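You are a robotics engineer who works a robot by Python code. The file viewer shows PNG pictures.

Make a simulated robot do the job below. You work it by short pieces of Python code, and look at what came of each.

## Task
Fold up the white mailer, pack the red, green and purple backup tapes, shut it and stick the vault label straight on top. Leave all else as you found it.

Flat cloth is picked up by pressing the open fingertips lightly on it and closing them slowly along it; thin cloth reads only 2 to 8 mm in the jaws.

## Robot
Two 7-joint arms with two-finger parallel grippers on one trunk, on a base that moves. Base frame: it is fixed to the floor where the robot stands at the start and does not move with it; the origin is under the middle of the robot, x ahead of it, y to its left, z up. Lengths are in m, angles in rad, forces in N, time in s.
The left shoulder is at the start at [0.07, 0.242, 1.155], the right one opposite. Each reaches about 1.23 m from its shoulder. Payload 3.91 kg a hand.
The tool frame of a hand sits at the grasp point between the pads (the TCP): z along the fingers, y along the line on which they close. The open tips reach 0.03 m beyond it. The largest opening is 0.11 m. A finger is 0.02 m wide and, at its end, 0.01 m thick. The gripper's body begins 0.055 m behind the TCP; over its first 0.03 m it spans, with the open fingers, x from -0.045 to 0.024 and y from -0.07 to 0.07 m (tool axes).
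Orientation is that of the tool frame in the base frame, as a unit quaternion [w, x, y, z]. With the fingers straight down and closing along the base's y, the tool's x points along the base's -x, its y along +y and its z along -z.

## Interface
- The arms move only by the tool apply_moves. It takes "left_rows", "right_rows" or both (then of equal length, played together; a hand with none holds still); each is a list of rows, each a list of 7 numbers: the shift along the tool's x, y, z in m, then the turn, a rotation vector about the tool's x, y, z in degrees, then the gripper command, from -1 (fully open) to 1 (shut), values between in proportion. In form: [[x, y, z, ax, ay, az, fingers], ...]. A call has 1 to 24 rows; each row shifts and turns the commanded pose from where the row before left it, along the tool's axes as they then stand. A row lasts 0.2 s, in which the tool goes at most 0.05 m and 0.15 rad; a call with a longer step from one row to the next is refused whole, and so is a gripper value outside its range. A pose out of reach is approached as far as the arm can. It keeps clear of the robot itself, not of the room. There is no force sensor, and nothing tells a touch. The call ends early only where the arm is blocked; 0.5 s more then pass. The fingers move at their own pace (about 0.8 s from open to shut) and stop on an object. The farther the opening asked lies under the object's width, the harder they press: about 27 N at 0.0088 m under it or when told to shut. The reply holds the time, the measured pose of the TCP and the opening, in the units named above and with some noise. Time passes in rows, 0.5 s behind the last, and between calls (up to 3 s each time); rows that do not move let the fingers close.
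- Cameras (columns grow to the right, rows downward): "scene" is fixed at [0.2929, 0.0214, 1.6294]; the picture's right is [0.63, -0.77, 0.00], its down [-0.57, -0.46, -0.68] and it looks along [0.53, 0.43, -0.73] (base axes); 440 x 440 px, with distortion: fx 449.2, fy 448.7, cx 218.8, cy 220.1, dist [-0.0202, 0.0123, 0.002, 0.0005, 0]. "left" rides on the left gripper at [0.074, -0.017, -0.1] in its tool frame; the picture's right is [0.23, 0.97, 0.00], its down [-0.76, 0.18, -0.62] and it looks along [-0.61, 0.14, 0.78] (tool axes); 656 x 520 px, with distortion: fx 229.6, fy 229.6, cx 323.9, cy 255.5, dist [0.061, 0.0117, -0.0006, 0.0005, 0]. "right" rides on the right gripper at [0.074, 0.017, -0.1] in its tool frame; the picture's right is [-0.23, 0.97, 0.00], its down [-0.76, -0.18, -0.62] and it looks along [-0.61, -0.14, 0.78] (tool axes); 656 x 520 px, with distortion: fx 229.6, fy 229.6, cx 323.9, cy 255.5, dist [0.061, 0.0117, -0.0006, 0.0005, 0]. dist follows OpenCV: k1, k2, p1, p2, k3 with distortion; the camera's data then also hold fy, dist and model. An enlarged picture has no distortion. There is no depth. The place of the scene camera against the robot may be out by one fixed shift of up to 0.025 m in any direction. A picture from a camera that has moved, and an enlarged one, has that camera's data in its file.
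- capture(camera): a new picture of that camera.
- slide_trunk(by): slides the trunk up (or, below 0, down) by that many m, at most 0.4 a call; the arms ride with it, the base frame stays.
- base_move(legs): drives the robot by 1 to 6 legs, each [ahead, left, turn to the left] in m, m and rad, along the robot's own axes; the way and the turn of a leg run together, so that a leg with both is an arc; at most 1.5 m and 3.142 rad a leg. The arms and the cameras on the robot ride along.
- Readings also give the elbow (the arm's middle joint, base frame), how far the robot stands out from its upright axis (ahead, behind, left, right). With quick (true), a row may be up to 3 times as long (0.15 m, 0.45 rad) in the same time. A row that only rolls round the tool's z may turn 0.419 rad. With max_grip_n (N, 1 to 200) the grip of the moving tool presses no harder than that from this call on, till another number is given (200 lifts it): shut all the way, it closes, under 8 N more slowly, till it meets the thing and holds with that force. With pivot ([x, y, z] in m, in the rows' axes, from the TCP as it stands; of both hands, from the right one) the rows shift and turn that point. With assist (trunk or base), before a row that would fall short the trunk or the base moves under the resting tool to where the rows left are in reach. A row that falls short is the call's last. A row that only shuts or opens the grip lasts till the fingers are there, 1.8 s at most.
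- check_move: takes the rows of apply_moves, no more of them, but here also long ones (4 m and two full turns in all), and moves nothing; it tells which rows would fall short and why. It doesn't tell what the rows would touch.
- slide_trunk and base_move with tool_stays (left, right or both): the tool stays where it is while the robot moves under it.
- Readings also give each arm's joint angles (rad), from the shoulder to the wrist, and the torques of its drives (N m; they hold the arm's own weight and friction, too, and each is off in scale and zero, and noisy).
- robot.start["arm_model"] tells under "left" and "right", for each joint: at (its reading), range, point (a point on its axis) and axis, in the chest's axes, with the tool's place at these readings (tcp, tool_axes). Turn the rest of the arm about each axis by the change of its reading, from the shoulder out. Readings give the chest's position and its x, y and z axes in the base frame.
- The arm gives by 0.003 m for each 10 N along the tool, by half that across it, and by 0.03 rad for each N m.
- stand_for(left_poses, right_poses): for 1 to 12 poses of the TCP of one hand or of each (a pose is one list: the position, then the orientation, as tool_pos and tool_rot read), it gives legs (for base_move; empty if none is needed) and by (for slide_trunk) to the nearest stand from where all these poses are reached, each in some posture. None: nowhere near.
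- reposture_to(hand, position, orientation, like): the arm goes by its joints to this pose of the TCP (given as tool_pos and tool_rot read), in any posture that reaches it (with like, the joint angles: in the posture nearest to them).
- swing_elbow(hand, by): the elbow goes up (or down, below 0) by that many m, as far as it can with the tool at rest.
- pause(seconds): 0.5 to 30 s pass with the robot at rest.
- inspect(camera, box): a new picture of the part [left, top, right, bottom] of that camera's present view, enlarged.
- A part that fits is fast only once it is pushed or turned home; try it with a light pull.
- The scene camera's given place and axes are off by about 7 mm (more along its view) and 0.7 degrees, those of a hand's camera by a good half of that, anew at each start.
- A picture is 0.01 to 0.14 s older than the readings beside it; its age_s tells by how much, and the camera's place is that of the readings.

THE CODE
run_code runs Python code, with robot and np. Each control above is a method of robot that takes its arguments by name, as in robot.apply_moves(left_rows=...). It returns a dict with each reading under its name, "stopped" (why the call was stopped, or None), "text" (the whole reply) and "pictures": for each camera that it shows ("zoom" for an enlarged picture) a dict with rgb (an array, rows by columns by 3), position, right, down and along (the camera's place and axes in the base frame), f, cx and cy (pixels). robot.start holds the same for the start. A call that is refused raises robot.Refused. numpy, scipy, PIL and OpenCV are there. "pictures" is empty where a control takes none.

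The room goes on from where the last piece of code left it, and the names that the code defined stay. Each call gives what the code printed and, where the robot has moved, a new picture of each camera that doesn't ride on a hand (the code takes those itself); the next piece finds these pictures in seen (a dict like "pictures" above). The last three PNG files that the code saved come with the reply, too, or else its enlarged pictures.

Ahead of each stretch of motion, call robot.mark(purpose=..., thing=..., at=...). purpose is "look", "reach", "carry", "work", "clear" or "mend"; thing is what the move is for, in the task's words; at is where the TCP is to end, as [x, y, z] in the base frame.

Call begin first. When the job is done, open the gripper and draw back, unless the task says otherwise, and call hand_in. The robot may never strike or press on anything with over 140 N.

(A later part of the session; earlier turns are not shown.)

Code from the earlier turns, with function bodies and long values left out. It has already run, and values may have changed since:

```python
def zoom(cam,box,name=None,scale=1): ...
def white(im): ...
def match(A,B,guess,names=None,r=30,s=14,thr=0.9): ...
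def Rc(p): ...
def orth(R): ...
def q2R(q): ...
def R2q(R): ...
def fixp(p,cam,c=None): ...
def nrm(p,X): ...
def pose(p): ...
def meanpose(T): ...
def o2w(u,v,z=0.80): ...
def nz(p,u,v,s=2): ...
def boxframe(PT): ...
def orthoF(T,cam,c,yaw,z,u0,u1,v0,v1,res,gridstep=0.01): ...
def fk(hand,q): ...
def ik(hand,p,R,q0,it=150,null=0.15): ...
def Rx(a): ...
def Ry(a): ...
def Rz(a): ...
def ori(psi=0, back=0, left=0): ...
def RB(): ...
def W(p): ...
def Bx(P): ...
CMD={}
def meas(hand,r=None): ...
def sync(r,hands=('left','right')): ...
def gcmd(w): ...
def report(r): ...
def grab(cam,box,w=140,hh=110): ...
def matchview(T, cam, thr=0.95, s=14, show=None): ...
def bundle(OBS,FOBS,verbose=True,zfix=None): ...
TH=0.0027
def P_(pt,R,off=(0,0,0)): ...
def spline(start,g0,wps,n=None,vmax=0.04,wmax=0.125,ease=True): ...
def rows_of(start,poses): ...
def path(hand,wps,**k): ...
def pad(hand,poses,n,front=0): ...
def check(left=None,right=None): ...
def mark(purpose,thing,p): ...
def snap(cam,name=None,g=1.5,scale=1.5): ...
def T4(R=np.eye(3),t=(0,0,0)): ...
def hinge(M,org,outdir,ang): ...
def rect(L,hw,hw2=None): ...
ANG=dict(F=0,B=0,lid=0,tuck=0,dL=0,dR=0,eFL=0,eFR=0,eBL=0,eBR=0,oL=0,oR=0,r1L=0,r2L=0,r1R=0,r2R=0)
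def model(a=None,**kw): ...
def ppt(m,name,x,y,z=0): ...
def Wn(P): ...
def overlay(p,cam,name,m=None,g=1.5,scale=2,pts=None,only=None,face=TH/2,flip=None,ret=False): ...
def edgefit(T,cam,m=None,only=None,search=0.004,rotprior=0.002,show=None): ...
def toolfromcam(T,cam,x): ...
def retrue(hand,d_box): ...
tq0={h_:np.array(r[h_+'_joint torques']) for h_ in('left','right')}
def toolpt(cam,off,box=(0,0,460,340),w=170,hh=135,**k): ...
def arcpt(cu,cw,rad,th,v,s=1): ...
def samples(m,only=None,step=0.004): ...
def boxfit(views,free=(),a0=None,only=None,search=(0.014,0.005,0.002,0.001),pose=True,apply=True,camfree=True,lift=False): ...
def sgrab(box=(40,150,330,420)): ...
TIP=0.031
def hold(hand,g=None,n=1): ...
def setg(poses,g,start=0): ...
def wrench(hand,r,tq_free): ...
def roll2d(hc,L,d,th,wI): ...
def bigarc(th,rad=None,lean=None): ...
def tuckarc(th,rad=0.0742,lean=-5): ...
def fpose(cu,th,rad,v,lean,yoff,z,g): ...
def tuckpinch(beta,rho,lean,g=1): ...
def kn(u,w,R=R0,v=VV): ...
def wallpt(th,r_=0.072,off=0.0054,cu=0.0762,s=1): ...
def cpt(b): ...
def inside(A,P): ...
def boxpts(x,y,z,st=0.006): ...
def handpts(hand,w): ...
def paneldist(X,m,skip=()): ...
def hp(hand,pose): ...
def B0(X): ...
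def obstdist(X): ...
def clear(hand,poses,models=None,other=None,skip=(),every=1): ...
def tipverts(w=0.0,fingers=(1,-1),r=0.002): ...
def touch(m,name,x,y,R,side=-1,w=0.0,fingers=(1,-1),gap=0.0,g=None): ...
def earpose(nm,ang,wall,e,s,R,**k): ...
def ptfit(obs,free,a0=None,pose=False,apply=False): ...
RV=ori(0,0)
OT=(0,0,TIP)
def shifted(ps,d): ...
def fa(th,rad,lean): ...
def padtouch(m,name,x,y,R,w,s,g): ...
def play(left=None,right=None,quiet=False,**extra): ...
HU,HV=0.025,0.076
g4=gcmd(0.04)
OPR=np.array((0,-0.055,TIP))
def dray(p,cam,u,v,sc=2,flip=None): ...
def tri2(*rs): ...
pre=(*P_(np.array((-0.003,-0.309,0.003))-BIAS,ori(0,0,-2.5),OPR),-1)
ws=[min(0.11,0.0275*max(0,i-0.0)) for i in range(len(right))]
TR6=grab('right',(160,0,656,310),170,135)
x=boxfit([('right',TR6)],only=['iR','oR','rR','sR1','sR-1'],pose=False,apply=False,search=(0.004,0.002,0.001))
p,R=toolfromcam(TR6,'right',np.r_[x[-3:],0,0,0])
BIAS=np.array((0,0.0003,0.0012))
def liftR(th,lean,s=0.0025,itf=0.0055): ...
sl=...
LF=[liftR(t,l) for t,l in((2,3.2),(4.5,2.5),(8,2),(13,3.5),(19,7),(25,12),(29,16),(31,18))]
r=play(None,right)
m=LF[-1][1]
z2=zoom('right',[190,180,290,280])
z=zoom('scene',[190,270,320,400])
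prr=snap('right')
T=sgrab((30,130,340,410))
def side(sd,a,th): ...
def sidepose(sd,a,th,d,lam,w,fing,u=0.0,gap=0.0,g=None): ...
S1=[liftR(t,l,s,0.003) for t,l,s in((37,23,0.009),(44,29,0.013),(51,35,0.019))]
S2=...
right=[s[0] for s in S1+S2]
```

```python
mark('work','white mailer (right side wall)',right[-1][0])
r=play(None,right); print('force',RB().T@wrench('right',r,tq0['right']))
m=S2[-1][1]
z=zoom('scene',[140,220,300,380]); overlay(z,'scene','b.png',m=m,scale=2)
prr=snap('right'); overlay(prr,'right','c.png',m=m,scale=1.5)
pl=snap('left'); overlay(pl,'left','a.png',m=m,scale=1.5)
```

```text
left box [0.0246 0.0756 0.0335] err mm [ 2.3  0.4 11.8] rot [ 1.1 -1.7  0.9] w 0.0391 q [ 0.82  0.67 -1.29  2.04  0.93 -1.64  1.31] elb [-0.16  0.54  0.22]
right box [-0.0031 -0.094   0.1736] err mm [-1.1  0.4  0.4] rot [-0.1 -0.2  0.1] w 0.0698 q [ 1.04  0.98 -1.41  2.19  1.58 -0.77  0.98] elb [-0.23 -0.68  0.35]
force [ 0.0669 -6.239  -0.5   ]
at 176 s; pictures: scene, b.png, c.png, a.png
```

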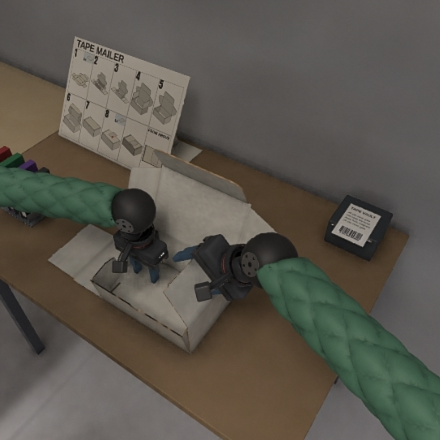

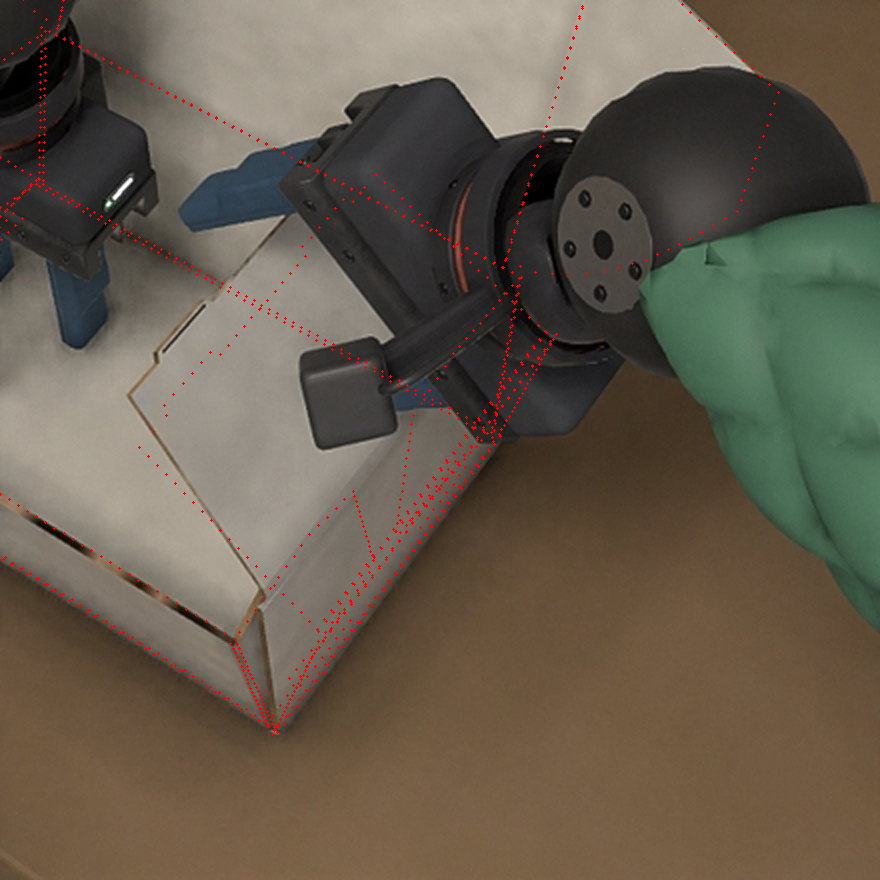

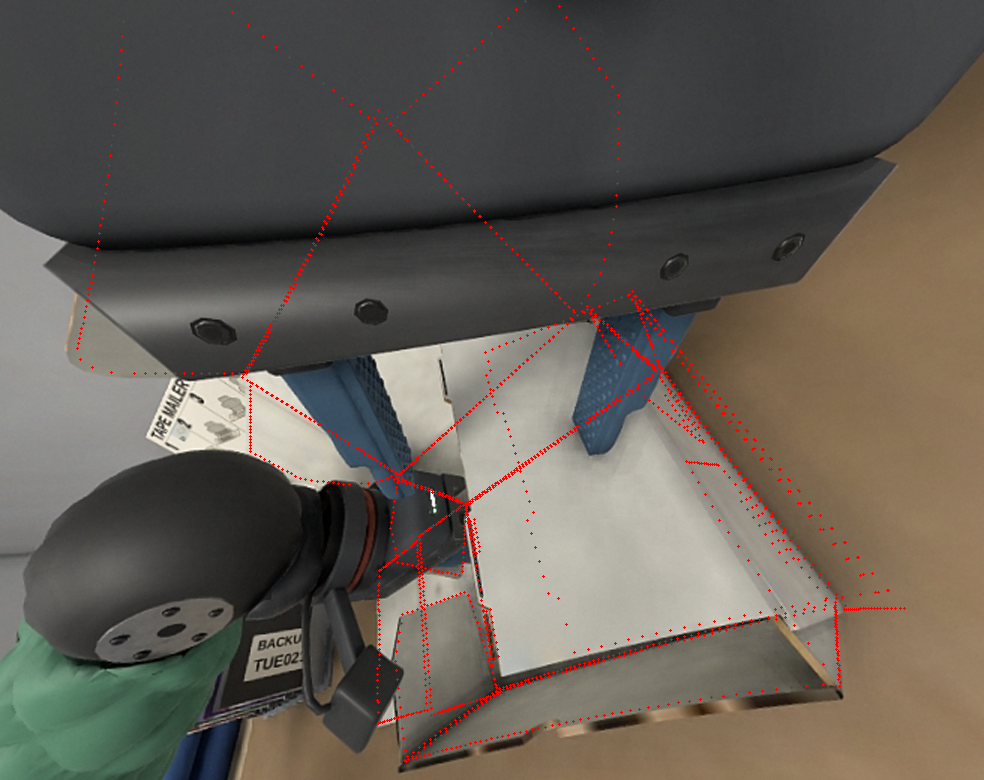

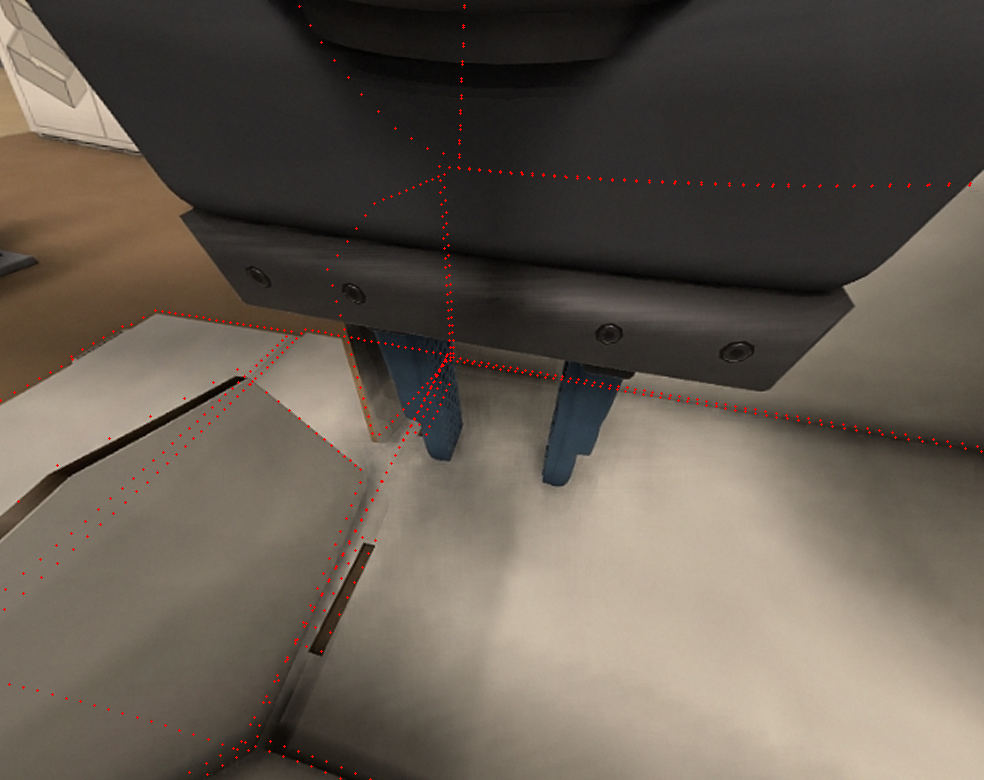

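```python
ptfit([('scene',z,'iR',.0868,-.0704,130,396),('scene',z,'iR',.0868,-.0555,157,362),('scene',z,'oR',.0895,-.0775,258,612),('scene',z,'rR',.0063,-.0733,262,592),('right',prr,'iR',.0868,-.0704,501,680,1.5),('right',prr,'iR',0,-.0733,778,616,1.5)],('oR','r1R','r2R'),dict(ANG,oR=85,r1R=30,r2R=30),apply=True)
m=model(); Mi=m['iR'][0]
for nm,s in(('outer',-1),('inner',1)):
    p,R=meas('right'); X=Bx(p+R@np.array((0,s*0.035,TIP))); print(nm,X,(X-Mi[:3,3])@Mi[:3,:3])
overlay(prr,'right','c.png',scale=1.5)
zz=zoom('right',[60,60,240,203]); overlay(zz,'right','a.png',scale=1.5)
```

```text
{'oR': 91.4, 'r1R': 17.3, 'r2R': 16.8} shift [-0.  0.] -0.0 res mm [0.5 0.7 0.8 1.5 2.7 0.9]
outer [-0.003  -0.0954  0.1269] [ 0.0365 -0.003  -0.0006]
inner [-0.0032 -0.0475  0.1779] [ 0.1059 -0.0032  0.0086]
at 176 s; pictures: c.png, a.png
```

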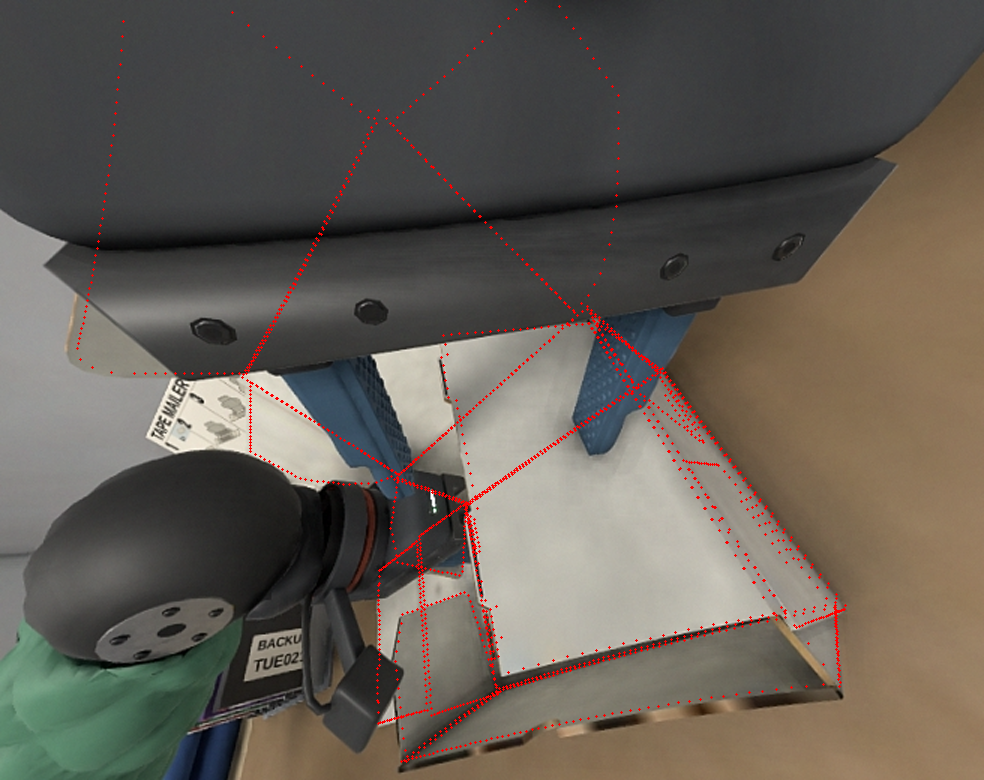

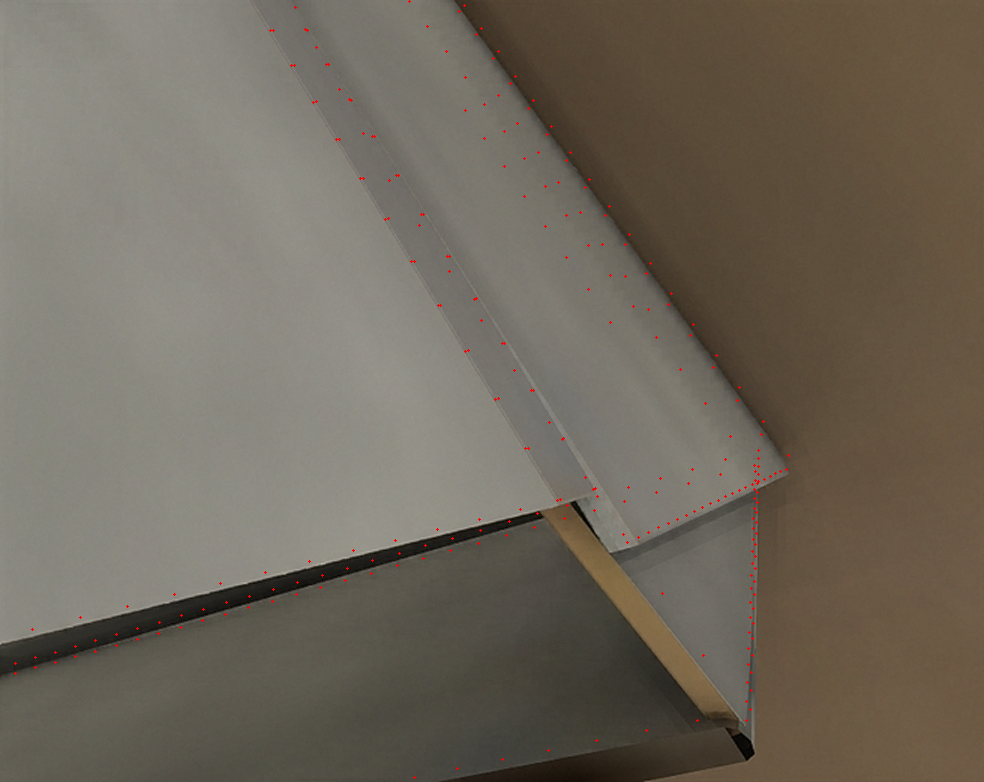

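```python
def sidepose(sd,a,th,d,lam,w,fing,u=0.0,gap=0.0,g=None,both=False):
    t=1 if sd=='L' else -1; m=side(sd,a,th); R=ori(0,0,t*lam); M=m['i'+sd][0]; n=-M[:3,2]
    s=t if fing=='o' else -t; ref=np.array((0,s*w/2,TIP)); V,r_=tipverts(w,(1,-1) if both else (s,),0.001)
    off=((V-ref)@R.T@n).min()-r_
    pt=ppt(m,'i'+sd,d,0,0)+n*(TH/2+gap-off); pt[0]=u
    return (*P_(pt,R,ref),gcmd(w) if g is None else g),m
EX=[sidepose('R',90.5,th,0.0365,lam,w,'o',u=-0.002,both=b) for th,lam,w,b in((42,47,.07,0),(52,47,.07,0),(58,47,.056,0),(61,45,.04,0),(63,40,.025,1),(63,33,.025,1),(63,26,.025,1))]
EX+=[sidepose('R',90,th,0.0615,lam,w,'i',u=-0.002) for th,lam,w in((63,19,.025),(64,15,.043),(66,12,.062),(68,10,.081),(72,9,.097),(80,9,.097),(88,9,.094))]
clear('right',[s[0] for s in EX],[s[1] for s in EX]); right=[s[0] for s in EX]; check(None,right)
print(np.round([np.linalg.norm(b[0]-a[0]) for a,b in zip(hold('right')+right,right)],3))
for (p,R,g),m in EX:
    w_=(1-g)*.055; print(np.round(Bx(p+R@np.array((0,w_/2,TIP)))[1:],3),np.round(Bx(p+R@np.array((0,-w_/2,TIP)))[1:],3))
```

```text
0 [-0.002 -0.092  0.171] low 117 other 72 disp 313 |  f+:iR20 f-:iR0
1 [-0.002 -0.088  0.168] low 113 other 67 disp 312 |  f-:iR0
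2 [-0.002 -0.091  0.16 ] low 111 other 64 disp 309 |  f+:iR18 f-:iR0
3 [-0.002 -0.094  0.153] low 110 other 64 disp 306 |  f+:iR14 f-:iR0
4 [-0.002 -0.095  0.147] low 109 other 67 disp 306 |  f+:iR8 f-:iR0
5 [-0.002 -0.091  0.147] low 109 other 63 disp 310 |  f+:iR4 f-:iR0
6 [-0.002 -0.087  0.147] low 109 other 61 disp 314 |  f+:iR0 f-:iR0
7 [-0.002 -0.085  0.152] low 115 other 62 disp 320 |  f+:iR0 f-:iR5
8 [-0.002 -0.092  0.15 ] low 112 other 61 disp 320 |  f+:iR0 f-:iR10
9 [-0.002 -0.099  0.148] low 109 other 60 disp 318 |  f+:iR0 f-:iR15
10 [-0.002 -0.106  0.146] low 106 other 59 disp 316 |  f+:iR0
11 [-0.002 -0.112  0.141] low 100 other 57 disp 313 |  f+:iR0
12 [-0.002 -0.109  0.131] low 91 other 53 disp 310 |  f+:iR0
13 [-0.002 -0.106  0.122] low 82 other 52 disp 308 |  f+:iR0
every row is in reach
[0.003 0.005 0.008 0.008 0.006 0.004 0.004 0.005 0.007 0.007 0.008 0.007
 0.01  0.009]
[-0.046  0.176] [-0.094  0.125]
[-0.042  0.172] [-0.089  0.121]
[-0.049  0.16 ] [-0.087  0.119]
[-0.058  0.145] [-0.086  0.117]
[-0.066  0.132] [-0.085  0.116]
[-0.064  0.128] [-0.085  0.115]
[-0.062  0.125] [-0.084  0.114]
[-0.063  0.126] [-0.087  0.118]
[-0.063  0.126] [-0.105  0.115]
[-0.062  0.124] [-0.123  0.111]
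[-0.061  0.122] [-0.141  0.108]
[-0.059  0.118] [-0.155  0.102]
[-0.056  0.108] [-0.152  0.093]
[-0.055  0.099] [-0.147  0.084]
at 176 s; pictures: scene
```

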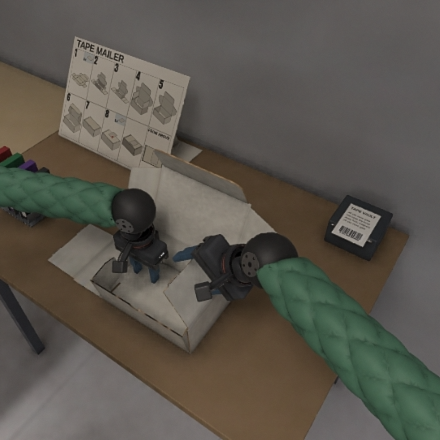

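```python
EX=EX[:10]+[sidepose('R',90,th,0.0615,lam,w,'i',u=-0.002) for th,lam,w in((70,10.5,.080),)]
right=[s[0] for s in EX]
mark('work','white mailer (right inner wall)',right[-1][0])
r=play(None,right); print('force',RB().T@wrench('right',r,tq0['right']))
m=EX[-1][1]
z=zoom('scene',[140,220,300,380]); overlay(z,'scene','b.png',m=m,scale=2)
prr=snap('right'); overlay(prr,'right','c.png',m=m,scale=1.5)
```

```text
left box [0.0246 0.0756 0.0335] err mm [ 2.3  0.4 11.8] rot [ 1.1 -1.7  0.9] w 0.0396 q [ 0.82  0.67 -1.29  2.04  0.92 -1.64  1.31] elb [-0.16  0.54  0.22]
right box [-0.0019 -0.1042  0.1448] err mm [0.1 0.6 1.9] rot [0.3 0.1 0.1] w 0.0803 q [ 1.23  0.82 -1.57  2.19  1.27 -1.32  1.35] elb [-0.15 -0.61  0.38]
force [-0.6781 -0.7349 -0.7   ]
at 178 s; pictures: scene, b.png, c.png
```

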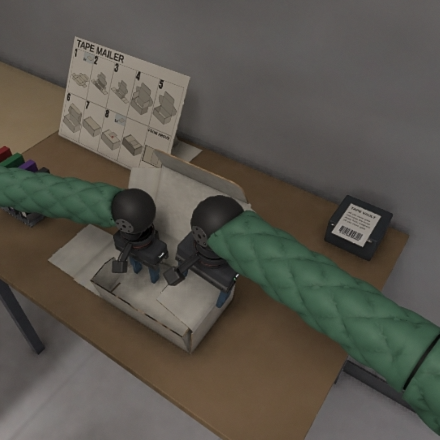

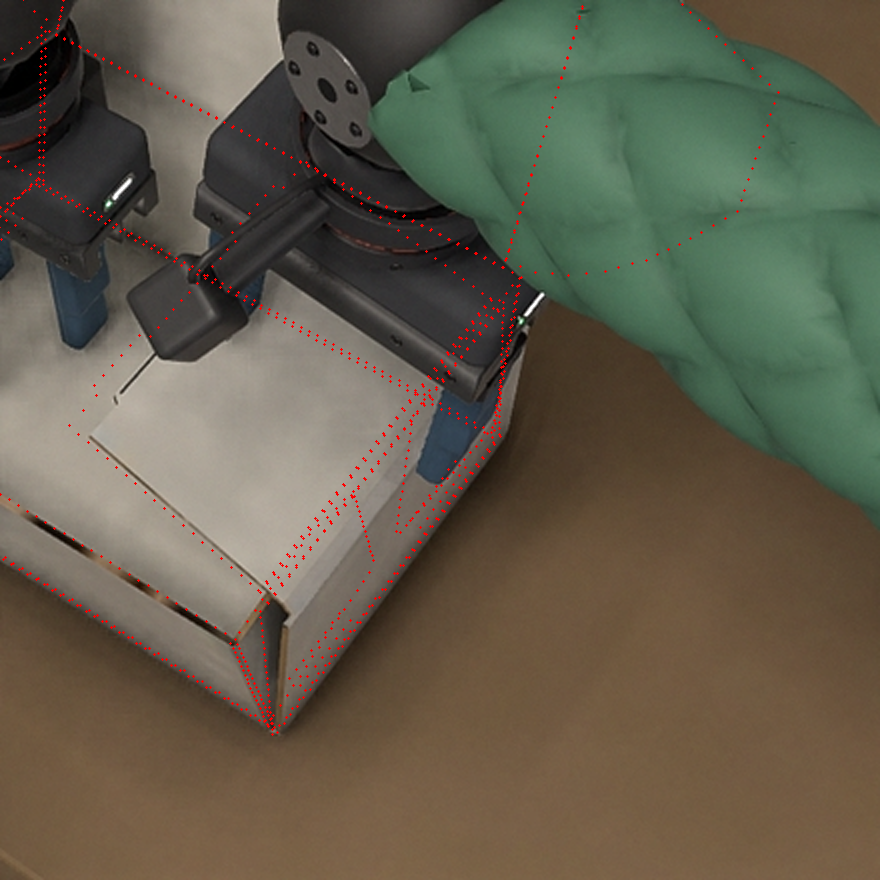

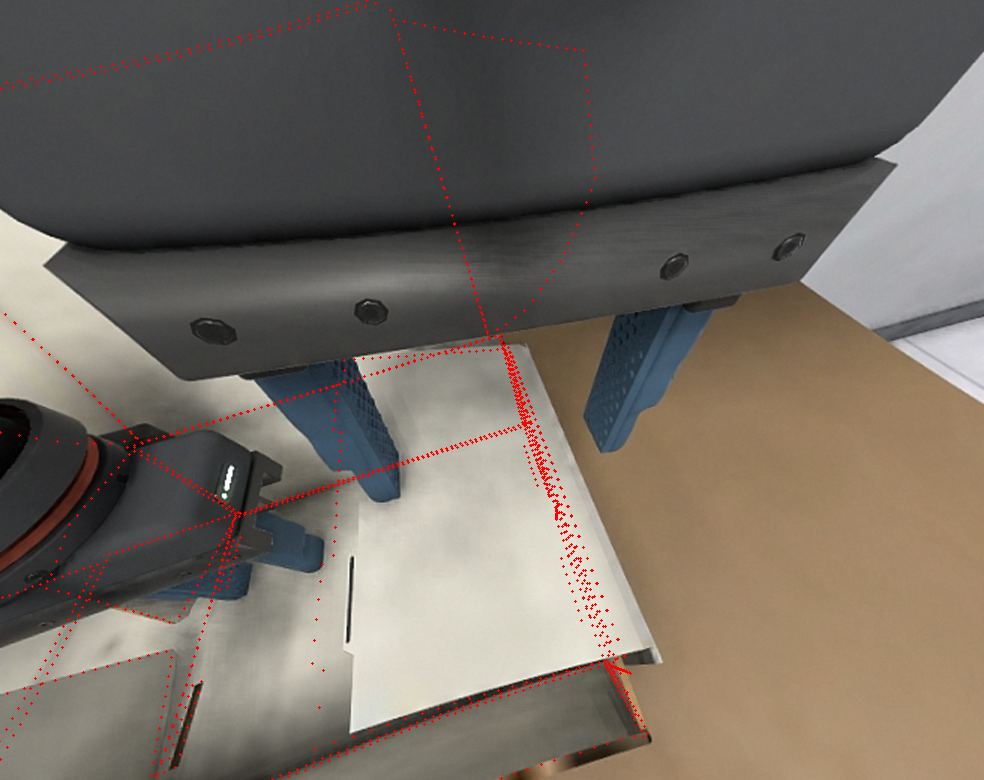

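```python
ptfit([('scene',z,'iR',.0868,-.0704,91,437),('scene',z,'oR',.0895,-.0775,286,627),('scene',z,'rR',0,-.0733,290,617),('right',prr,'iR',.0868,-.0704,351,733,1.5),('right',prr,'iR',.0868,-.0555,353,655,1.5),('right',prr,'oR',.0895,-.0775,658,662,1.5)],('oR','r1R','r2R'),dict(ANG,oR=82,r1R=38,r2R=38),apply=True)
m=model(); Mi=m['iR'][0]; print('H1',ppt(m,'rR',0,0),'H2',ppt(m,'iR',0,0))
for nm,y in(('outer pad',-.04),('inner pad',.04),('inner back',.05)):
    p,R=meas('right'); X=Bx(p+R@np.array((0,y,TIP))); print(nm,X,(X-Mi[:3,3])@Mi[:3,:3])
overlay(prr,'right','c.png',scale=1.5,only=['iR','rR','oR','eFR','F'])
zz=zoom('right',[200,50,300,130]); overlay(zz,'right','a.png',scale=1.5,only=['iR','rR','oR','eFR','F'])
```

```text
{'oR': 84.4, 'r1R': 34.9, 'r2R': 40.4} shift [0. 0.] 0.0 res mm [0.3 0.8 0.4 0.3 0.6 0.8]
H1 [ 0.     -0.129   0.0904] H2 [ 0.     -0.1259  0.0959]
outer pad [-0.002  -0.1377  0.1068] [-0.0072 -0.002  -0.0143]
inner pad [-0.002  -0.0591  0.1219] [ 0.0717 -0.002  -0.0012]
inner back [-0.002  -0.0493  0.1237] [ 0.0815 -0.002   0.0005]
at 178 s; pictures: c.png, a.png
```

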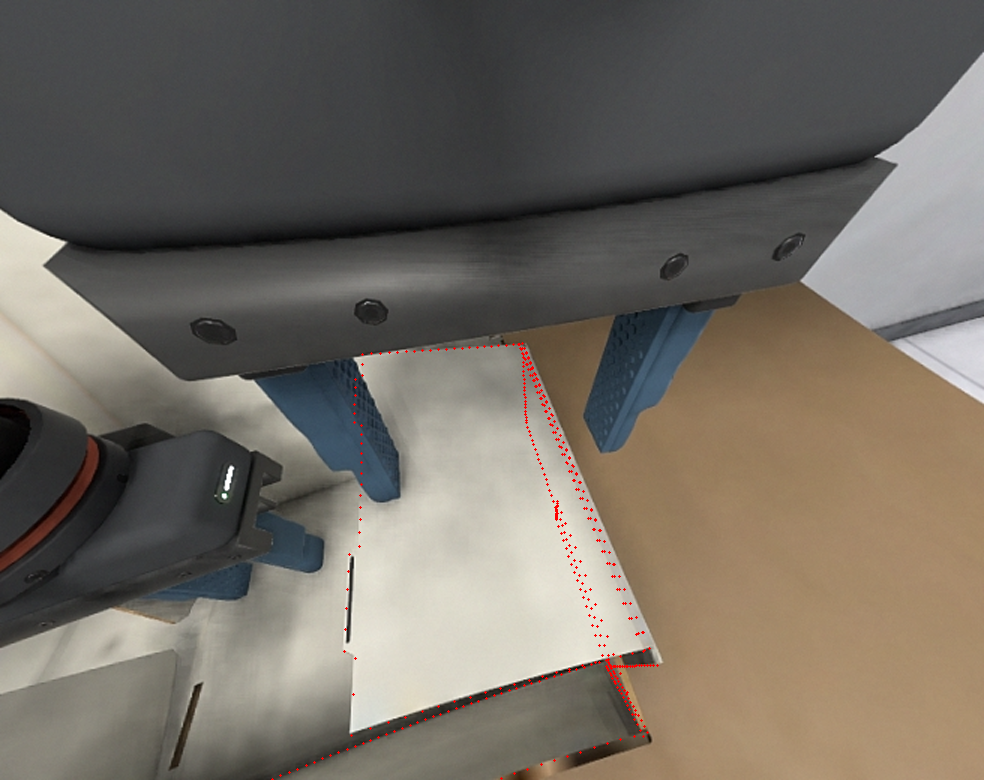

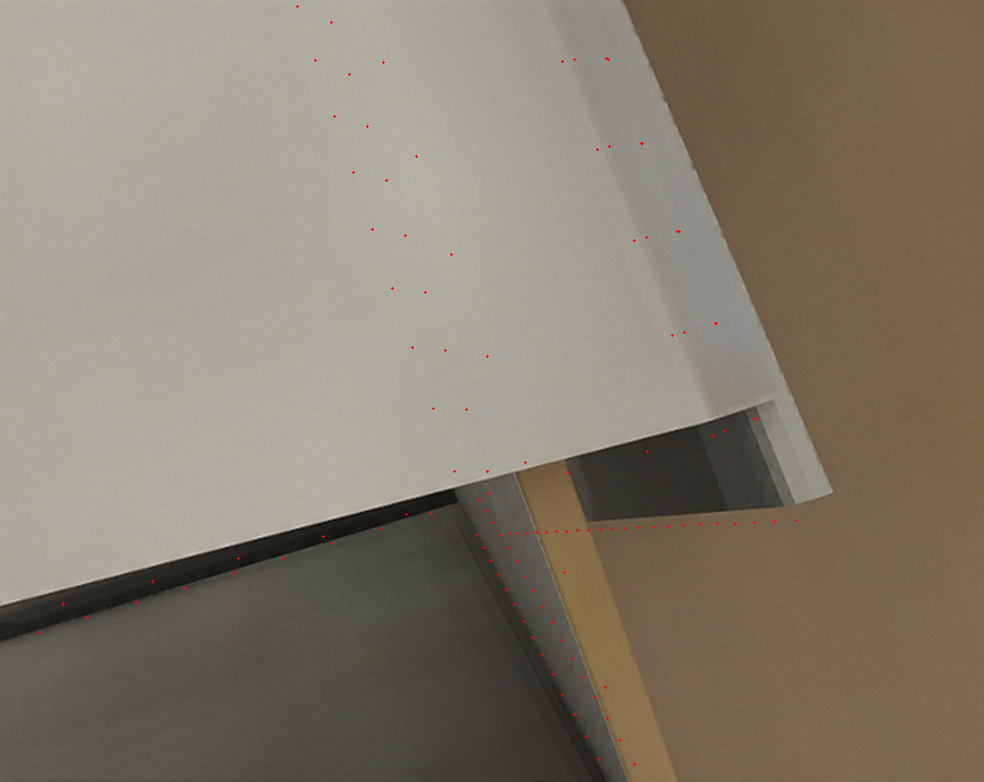

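```python
def inpose(sd,xi,zi,lam,w,u=-0.002,g=None):
    t=1 if sd=='L' else -1; return (*P_((u,t*xi,zi),ori(0,0,t*lam),(0,-t*w/2,TIP)),gcmd(w) if g is None else g)
def rollpose(sd,phi,d,lam,xo=0.1228,u=-0.002):
    t=1 if sd=='L' else -1; m=side(sd,90,90+phi); X=ppt(m,'i'+sd,d,0,-TH/2); w=(xo-t*X[1])/np.cos(np.radians(lam)); return inpose(sd,t*X[1],X[2],lam,w,u),m
RL=[(inpose('R',xi,zi,lam,0.08),side('R',a,th)) for xi,zi,lam,a,th in((0.0592,0.1165,14,85,77),(0.058,0.110,17.5,85,83),(0.0535,0.103,19,87,87),(0.0485,0.096,19,89,91))]
RL+=[rollpose('R',phi,0.067,lam) for phi,lam in((13,14),(25,9),(36,5),(47,2),(57,0.5),(66,0),(74,0),(80,0))]
right=[s[0] for s in RL]
for (p,R,g),m in RL:
    w_=(1-g)*.055; print(round(w_,4),np.round(Bx(p+R@np.array((0,w_/2,TIP)))[1:],4),np.round(Bx(p+R@np.array((0,-w_/2,TIP)))[1:],4))
clear('right',right,[s[1] for s in RL],every=3); check(None,right)
mark('work','white mailer (right inner wall)',right[-1][0])
r=play(None,right); print('force',RB().T@wrench('right',r,tq0['right'])); print([l for l in r['text'].split('\n') if 'lick' in l or 'ound' in l])
m=RL[-1][1]
z=zoom('scene',[140,220,300,380]); overlay(z,'scene','b.png',m=m,scale=2)
prr=snap('right'); overlay(prr,'right','c.png',m=m,scale=1.5)
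```

```text
0.08 [-0.0592  0.1165] [-0.1368  0.0971]
0.08 [-0.058  0.11 ] [-0.1343  0.0859]
0.08 [-0.0535  0.103 ] [-0.1291  0.077 ]
0.08 [-0.0485  0.096 ] [-0.1241  0.07  ]
0.0753 [-0.0498  0.081 ] [-0.1228  0.0628]
0.07 [-0.0537  0.0671] [-0.1228  0.0562]
0.0634 [-0.0597  0.0554] [-0.1228  0.0499]
0.0551 [-0.0678  0.0451] [-0.1228  0.0432]
0.0462 [-0.0766  0.0372] [-0.1228  0.0368]
0.0371 [-0.0857  0.0315] [-0.1228  0.0315]
0.0285 [-0.0943  0.0277] [-0.1228  0.0277]
0.0217 [-0.1011  0.0257] [-0.1228  0.0257]
0 [-0.002 -0.106  0.137] low 94 other 57 disp 311 |  f+:iR0 f-:rR10
3 [-0.002 -0.096  0.112] low 66 other 47 disp 303 |  f+:iR0 f-:oR1
6 [-0.002 -0.094  0.084] low 49 other 43 disp 301 |  f+:iR0 f-:oR1
9 [-0.002 -0.104  0.063] low 31 other 45 disp 296 |  f+:iR0 f-:oR1
11 [-0.002 -0.112  0.057] low 25 other 53 disp 292 |  f+:iR0 f-:oR1 body:rR19
every row is in reach
left box [0.0243 0.0761 0.0334] err mm [ 2.   0.8 11.7] rot [ 0.7 -2.   1. ] w 0.0399 q [ 0.82  0.66 -1.29  2.03  0.92 -1.64  1.31] elb [-0.16  0.54  0.22]
right box [-0.0021 -0.1054  0.0724] err mm [-0.1  6.5 15.7] rot [ 1.8 -0.1  0.1] w 0.0389 q [ 1.2   0.74 -1.68  2.11  1.15 -1.38  1.39] elb [-0.13 -0.59  0.36]
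force [-2.5498 13.4283 33.5   ]
[]
at 181 s; pictures: scene, b.png, c.png
```

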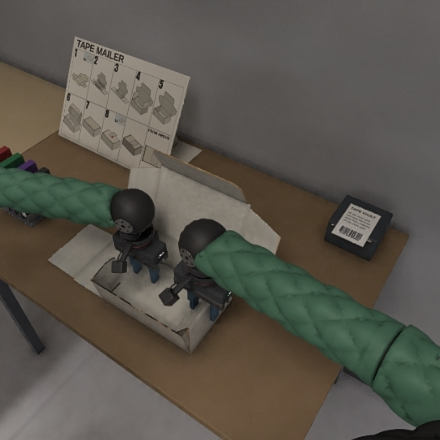

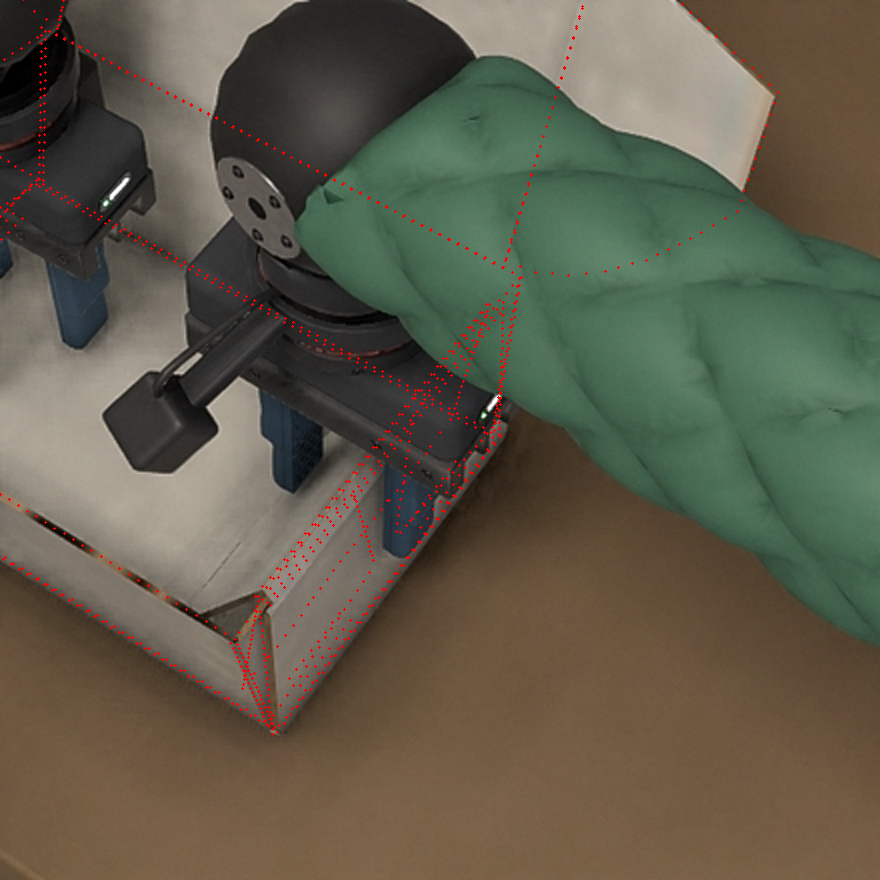

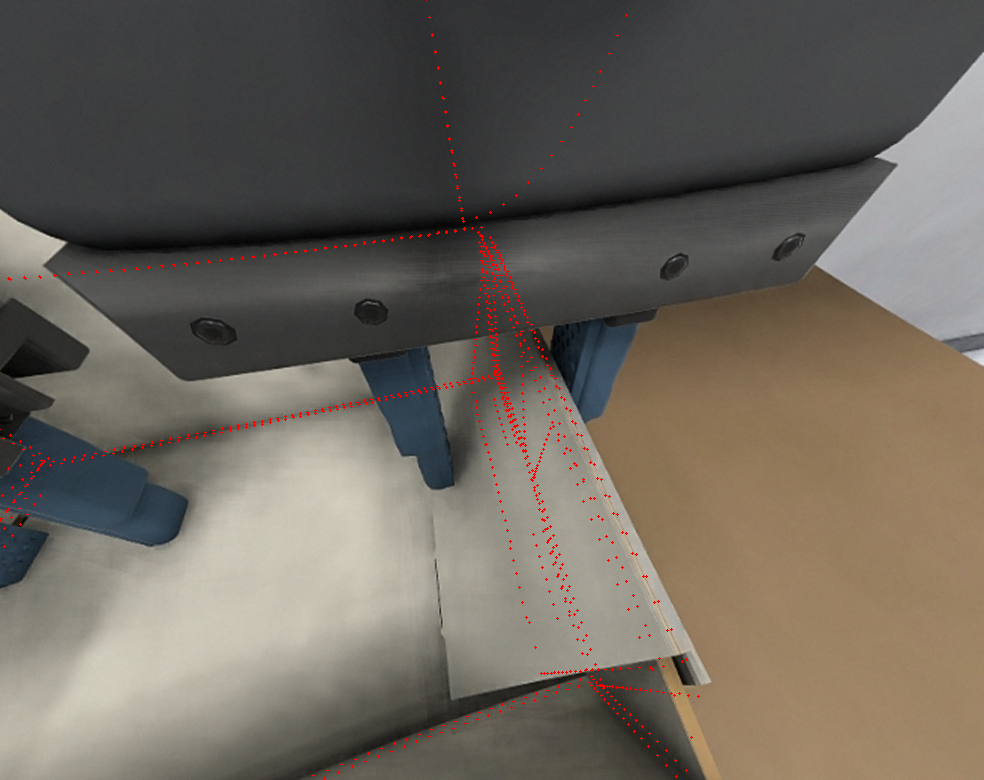

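```python
ptfit([('right',prr,'iR',.0868,-.0704,451,699,1.5),('right',prr,'iR',.0868,-.0555,444,638,1.5),('right',prr,'oR',.0895,-.0775,706,683,1.5),('scene',z,'oR',.0895,-.0775,269,616),('scene',z,'iR',0,-.0733,260,595)],('oR','r1R','r2R'),dict(ANG,oR=89,r1R=65,r2R=75),apply=True)
zz=zoom('right',[165,20,245,110]); overlay(zz,'right','a.png',scale=1.5,only=[])
z4=zoom('scene',[170,315,210,355]); overlay(z4,'scene','b.png',scale=2,only=[])
T=sgrab((30,130,340,410))
boxfit([('scene',T)],free=('B','lid','F'),only=['base','F','iL','oL','sL-1','B','lid','dL','dR'],search=(0.005,0.002,0.001))
overlay(snap('left'),'left','c.png',scale=1.5)
```

```text
{'oR': 88.9, 'r1R': 64.2, 'r2R': 84.4} shift [0. 0.] 0.0 res mm [1.  1.4 1.4 0.7 0.4]
shift mm [ 0.7 -1.3] yaw 0.15 {'B': np.float64(80.2), 'lid': np.float64(-15.0), 'F': np.float64(80.5)} cams [-0.  0. -0.] med 0.29 {'F': 97, 'base': 72, 'dL': 12, 'dR': 31, 'iL': 72, 'lid': 56, 'oL': 22, 'sL-1': 16}
at 181 s; pictures: a.png, b.png, c.png
```

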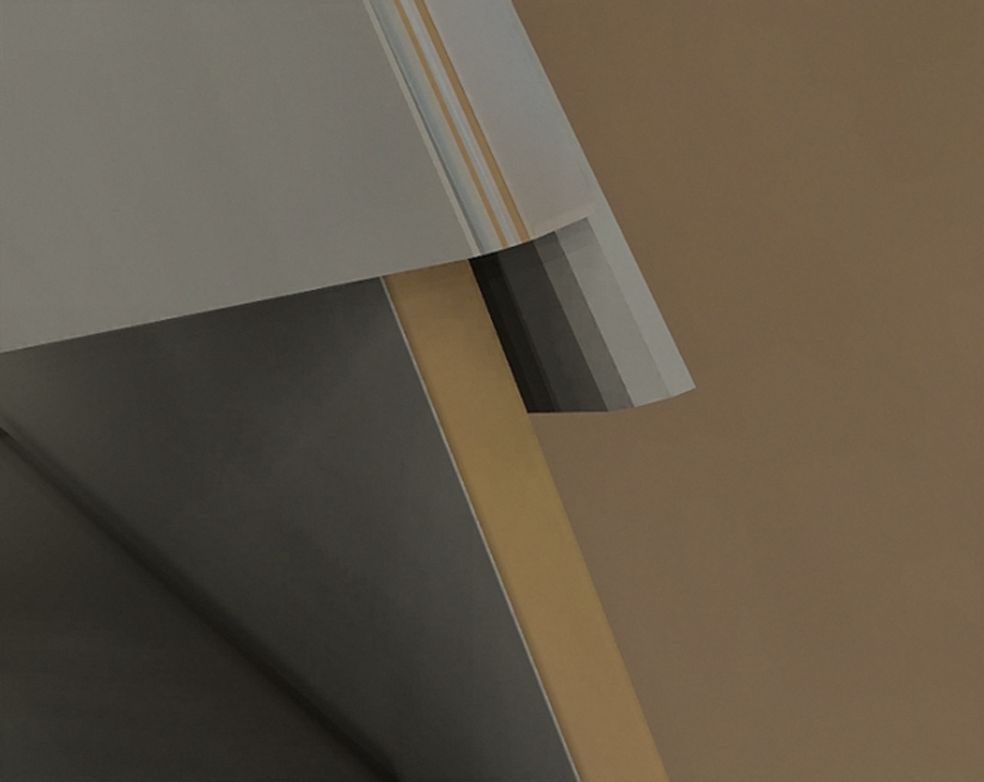

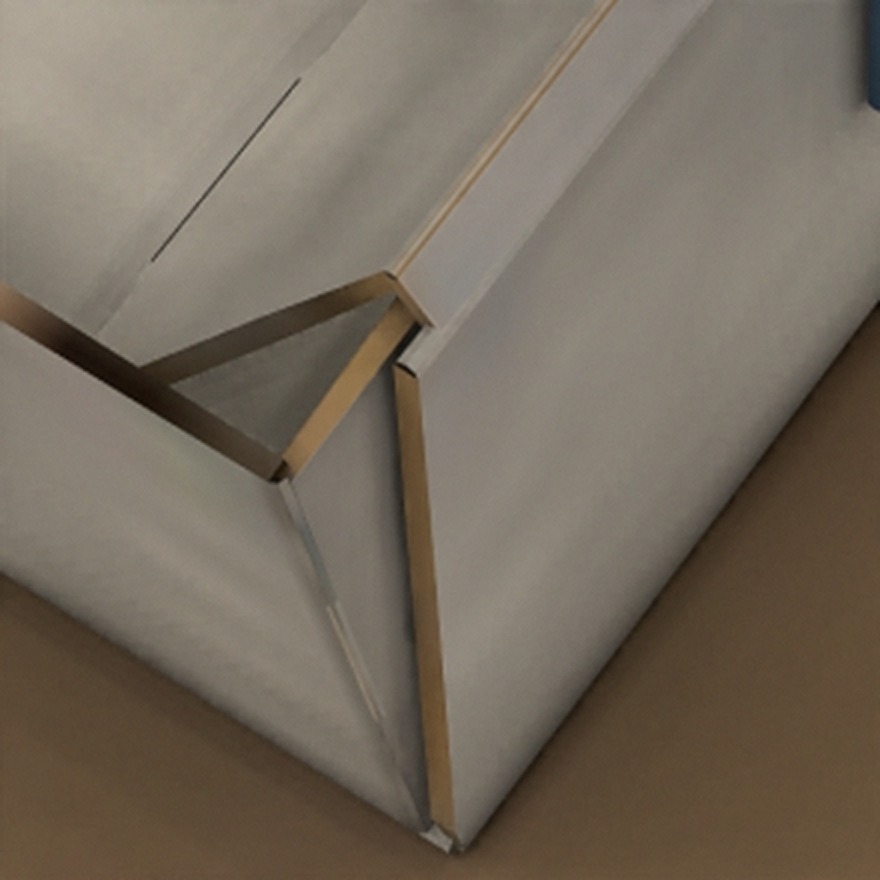

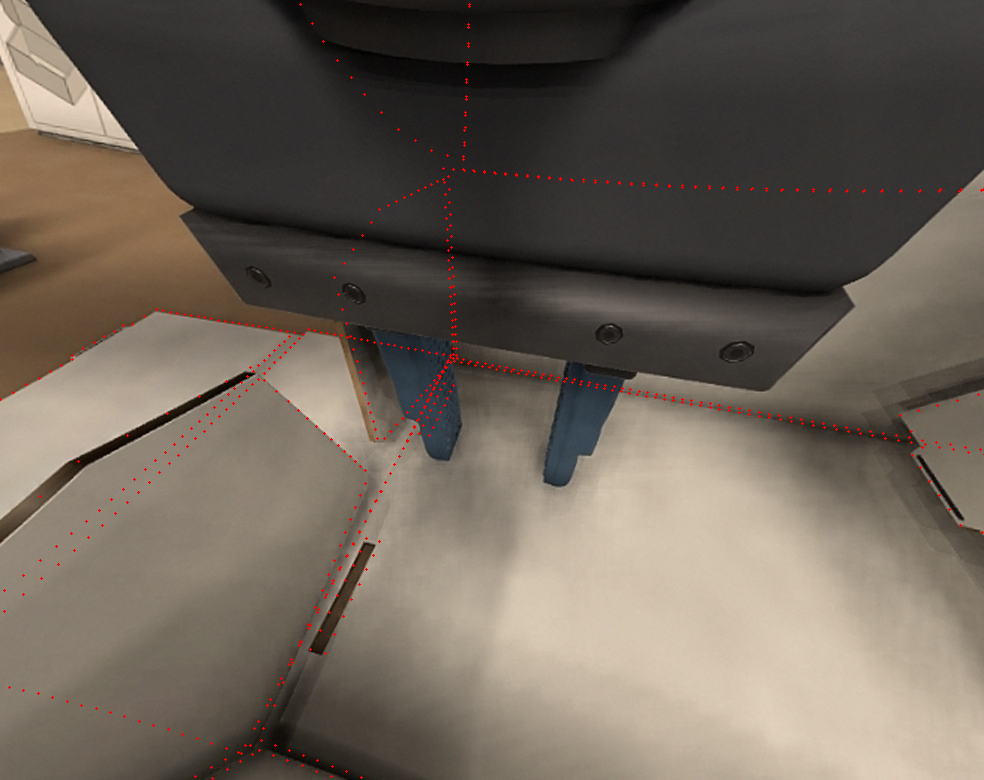

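```python
ANG.update(oR=90,r1R=64,r2R=76)
def earpinch(nm,wall,e,s,lean0,g,ang=87.5,dz=0.0):
    "TCP on the ear; the hand turns with the wall (lean0: its lean toward the robot when the wall is upright)"
    sgn=-1 if nm in('eBL','eFR') else 1; m=model(**{nm:ang,nm[1]:wall}); bk=lean0+(90-wall)*(1 if nm[1]=='F' else -1)
    return (*P_(ppt(m,nm,e,sgn*s)+(0,0,dz),ori(0,bk)),g),m
F0,B0_=ANG['F'],ANG['B']
pf=earpinch('eFL',F0,0.05,0.07,-2,g4)
la=setg(path('left',[(*P_((0.022,HV,0.045),RV,OT),g4),(*P_((0.004,0.082,0.102),ori(0,2),OT),g4),(*P_((-0.026,0.119,0.102),ori(0,6),OT),g4),pf[0]],vmax=0.03),g4)
lb=[earpinch('eFL',w_,0.05,0.07,-2,g,dz=dz) for w_,g,dz in((F0,1,0),(F0+3,1,-0.0005),(F0+7,1,-0.001),(91,1,-0.001),(91,g4,-0.001))]
pb=earpinch('eBL',B0_,0.055,0.066,17,g4)
lc=setg(spline(lb[-1][0],g4,[pb[0]],vmax=0.03),g4)
ld=[earpinch('eBL',w_,0.055,0.066,17,1,dz=dz) for w_,dz in((B0_,0),(B0_+3,-0.0005),(B0_+7,-0.001),(90,-0.0015))]
rel=[rollpose('R',60,0.067,0)[0],rollpose('R',50,0.067,0)[0]]
clear('left',la,other=rel[-1:]); clear('left',[x[0] for x in lb],[x[1] for x in lb],skip=('eFL',),other=rel[-1:]); clear('left',lc,model(F=84),other=rel[-1:]); clear('left',[x[0] for x in ld],[x[1] for x in ld],skip=('eBL',),other=rel[-1:])
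check(la+[x[0] for x in lb]+lc+[x[0] for x in ld]); clear('right',rel[-1:],model(B=90,F=85))
```

```text
0 [0.022 0.076 0.03 ] low -1 other 38 card 268 |  f+:base1 f-:base1 body:eBL0
1 [0.022 0.076 0.053] low 22 other 38 rack 273 |  f+:eBL11 f-:base20 body:eBL17
2 [0.021 0.076 0.085] low 53 other 38 rack 274 |  f+:eBL11
3 [0.012 0.079 0.122] low 90 other 41 rack 277 |  f+:eBL15
4 [-0.003  0.087  0.133] low 101 other 50 rack 272 |  f+:eFL19
5 [-0.026  0.117  0.133] low 101 other 79 rack 245 |  f+:eFL19
6 [-0.035  0.12   0.12 ] low 88 other 82 rack 238 |  f+:eFL17
7 [-0.038  0.12   0.09 ] low 58 other 82 rack 233 |  f+:eFL16 f-:eFL19
8 [-0.039  0.12   0.079] low 46 other 82 rack 231 |  f+:eFL17 f-:eFL19
0 [-0.039  0.12   0.079] low 46 other 82 rack 231 | 
1 [-0.035  0.12   0.076] low 44 other 82 rack 231 | 
2 [-0.029  0.12   0.072] low 41 other 82 rack 230 | 
3 [-0.025  0.12   0.069] low 37 other 82 rack 230 | 
4 [-0.025  0.12   0.069] low 37 other 82 rack 230 | 
0 [-0.006  0.12   0.072] low 40 other 82 rack 230 |  f+:eBL15
1 [0.014 0.12  0.074] low 42 other 82 rack 229 |  f+:eBL14
2 [0.033 0.12  0.076] low 43 other 82 rack 229 |  f+:eBL14 f-:eBL20
0 [0.033 0.12  0.076] low 43 other 82 rack 229 | 
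1 [0.029 0.12  0.073] low 40 other 82 rack 229 | 
2 [0.025 0.12  0.069] low 36 other 82 rack 229 | 
3 [0.021 0.12  0.066] low 33 other 82 rack 229 | 
every row is in reach
0 [-0.002 -0.097  0.074] low 42 other 39 disp 299 |  f+:iR0 f-:oR1
at 181 s; pictures: scene
```

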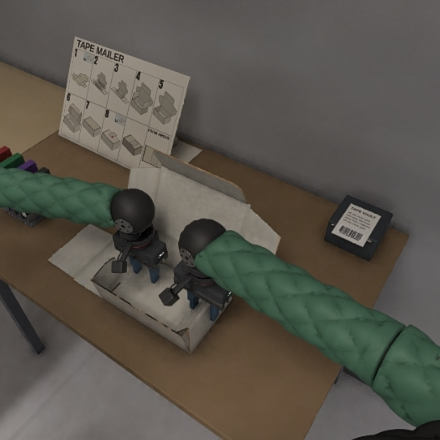

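```python
lbp=[x[0] for x in lb]; ldp=[x[0] for x in ld]
mark('mend','white mailer (front and back walls)',ldp[-1][0])
r=play(hold('left',n=2)+la,rel,quiet=True)
r=play(lbp+lc+ldp); print('force R',RB().T@wrench('right',r,tq0['right']))
ANG.update(F=84,B=90,eFL=87.5,eBL=87.5,r1R=66,r2R=74)
T=sgrab((30,130,340,410))
boxfit([('scene',T)],free=('B','lid','F'),only=['base','F','iL','oL','sL-1','B','lid','dL','dR','oR'],search=(0.006,0.002,0.001))
z=zoom('scene',[40,130,320,410]); overlay(z,'scene','a.png')
overlay(snap('left'),'left','b.png',scale=1.5)
prr=snap('right'); overlay(prr,'right','c.png',scale=1.5)
```

```text
left box [0.022  0.1208 0.0652] err mm [ 0.7  0.8 -0.7] rot [-0.2 -0.3  0.4] w 0.0023 q [ 0.81  0.79 -1.3   2.2   0.68 -1.56  1.34] elb [-0.19  0.6   0.24]
right box [-0.0003 -0.0958  0.0746] err mm [1.7 0.7 1.1] rot [ 0.2 -0.  -0.1] w 0.0524 q [ 1.2   0.72 -1.68  2.12  1.14 -1.42  1.41] elb [-0.12 -0.58  0.36]
force R [-0.0625 -0.5967 -5.7   ]
shift mm [0.6 3.5] yaw 0.48 {'B': np.float64(91.0), 'lid': np.float64(-16.5), 'F': np.float64(84.2)} cams [-0. -0. -0.] med 0.25 {'B': 6, 'F': 91, 'base': 28, 'dL': 54, 'dR': 24, 'iL': 49, 'lid': 4, 'oL': 24, 'oR': 48, 'sL-1': 11}
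at 189 s; pictures: scene, a.png, b.png, c.png
```

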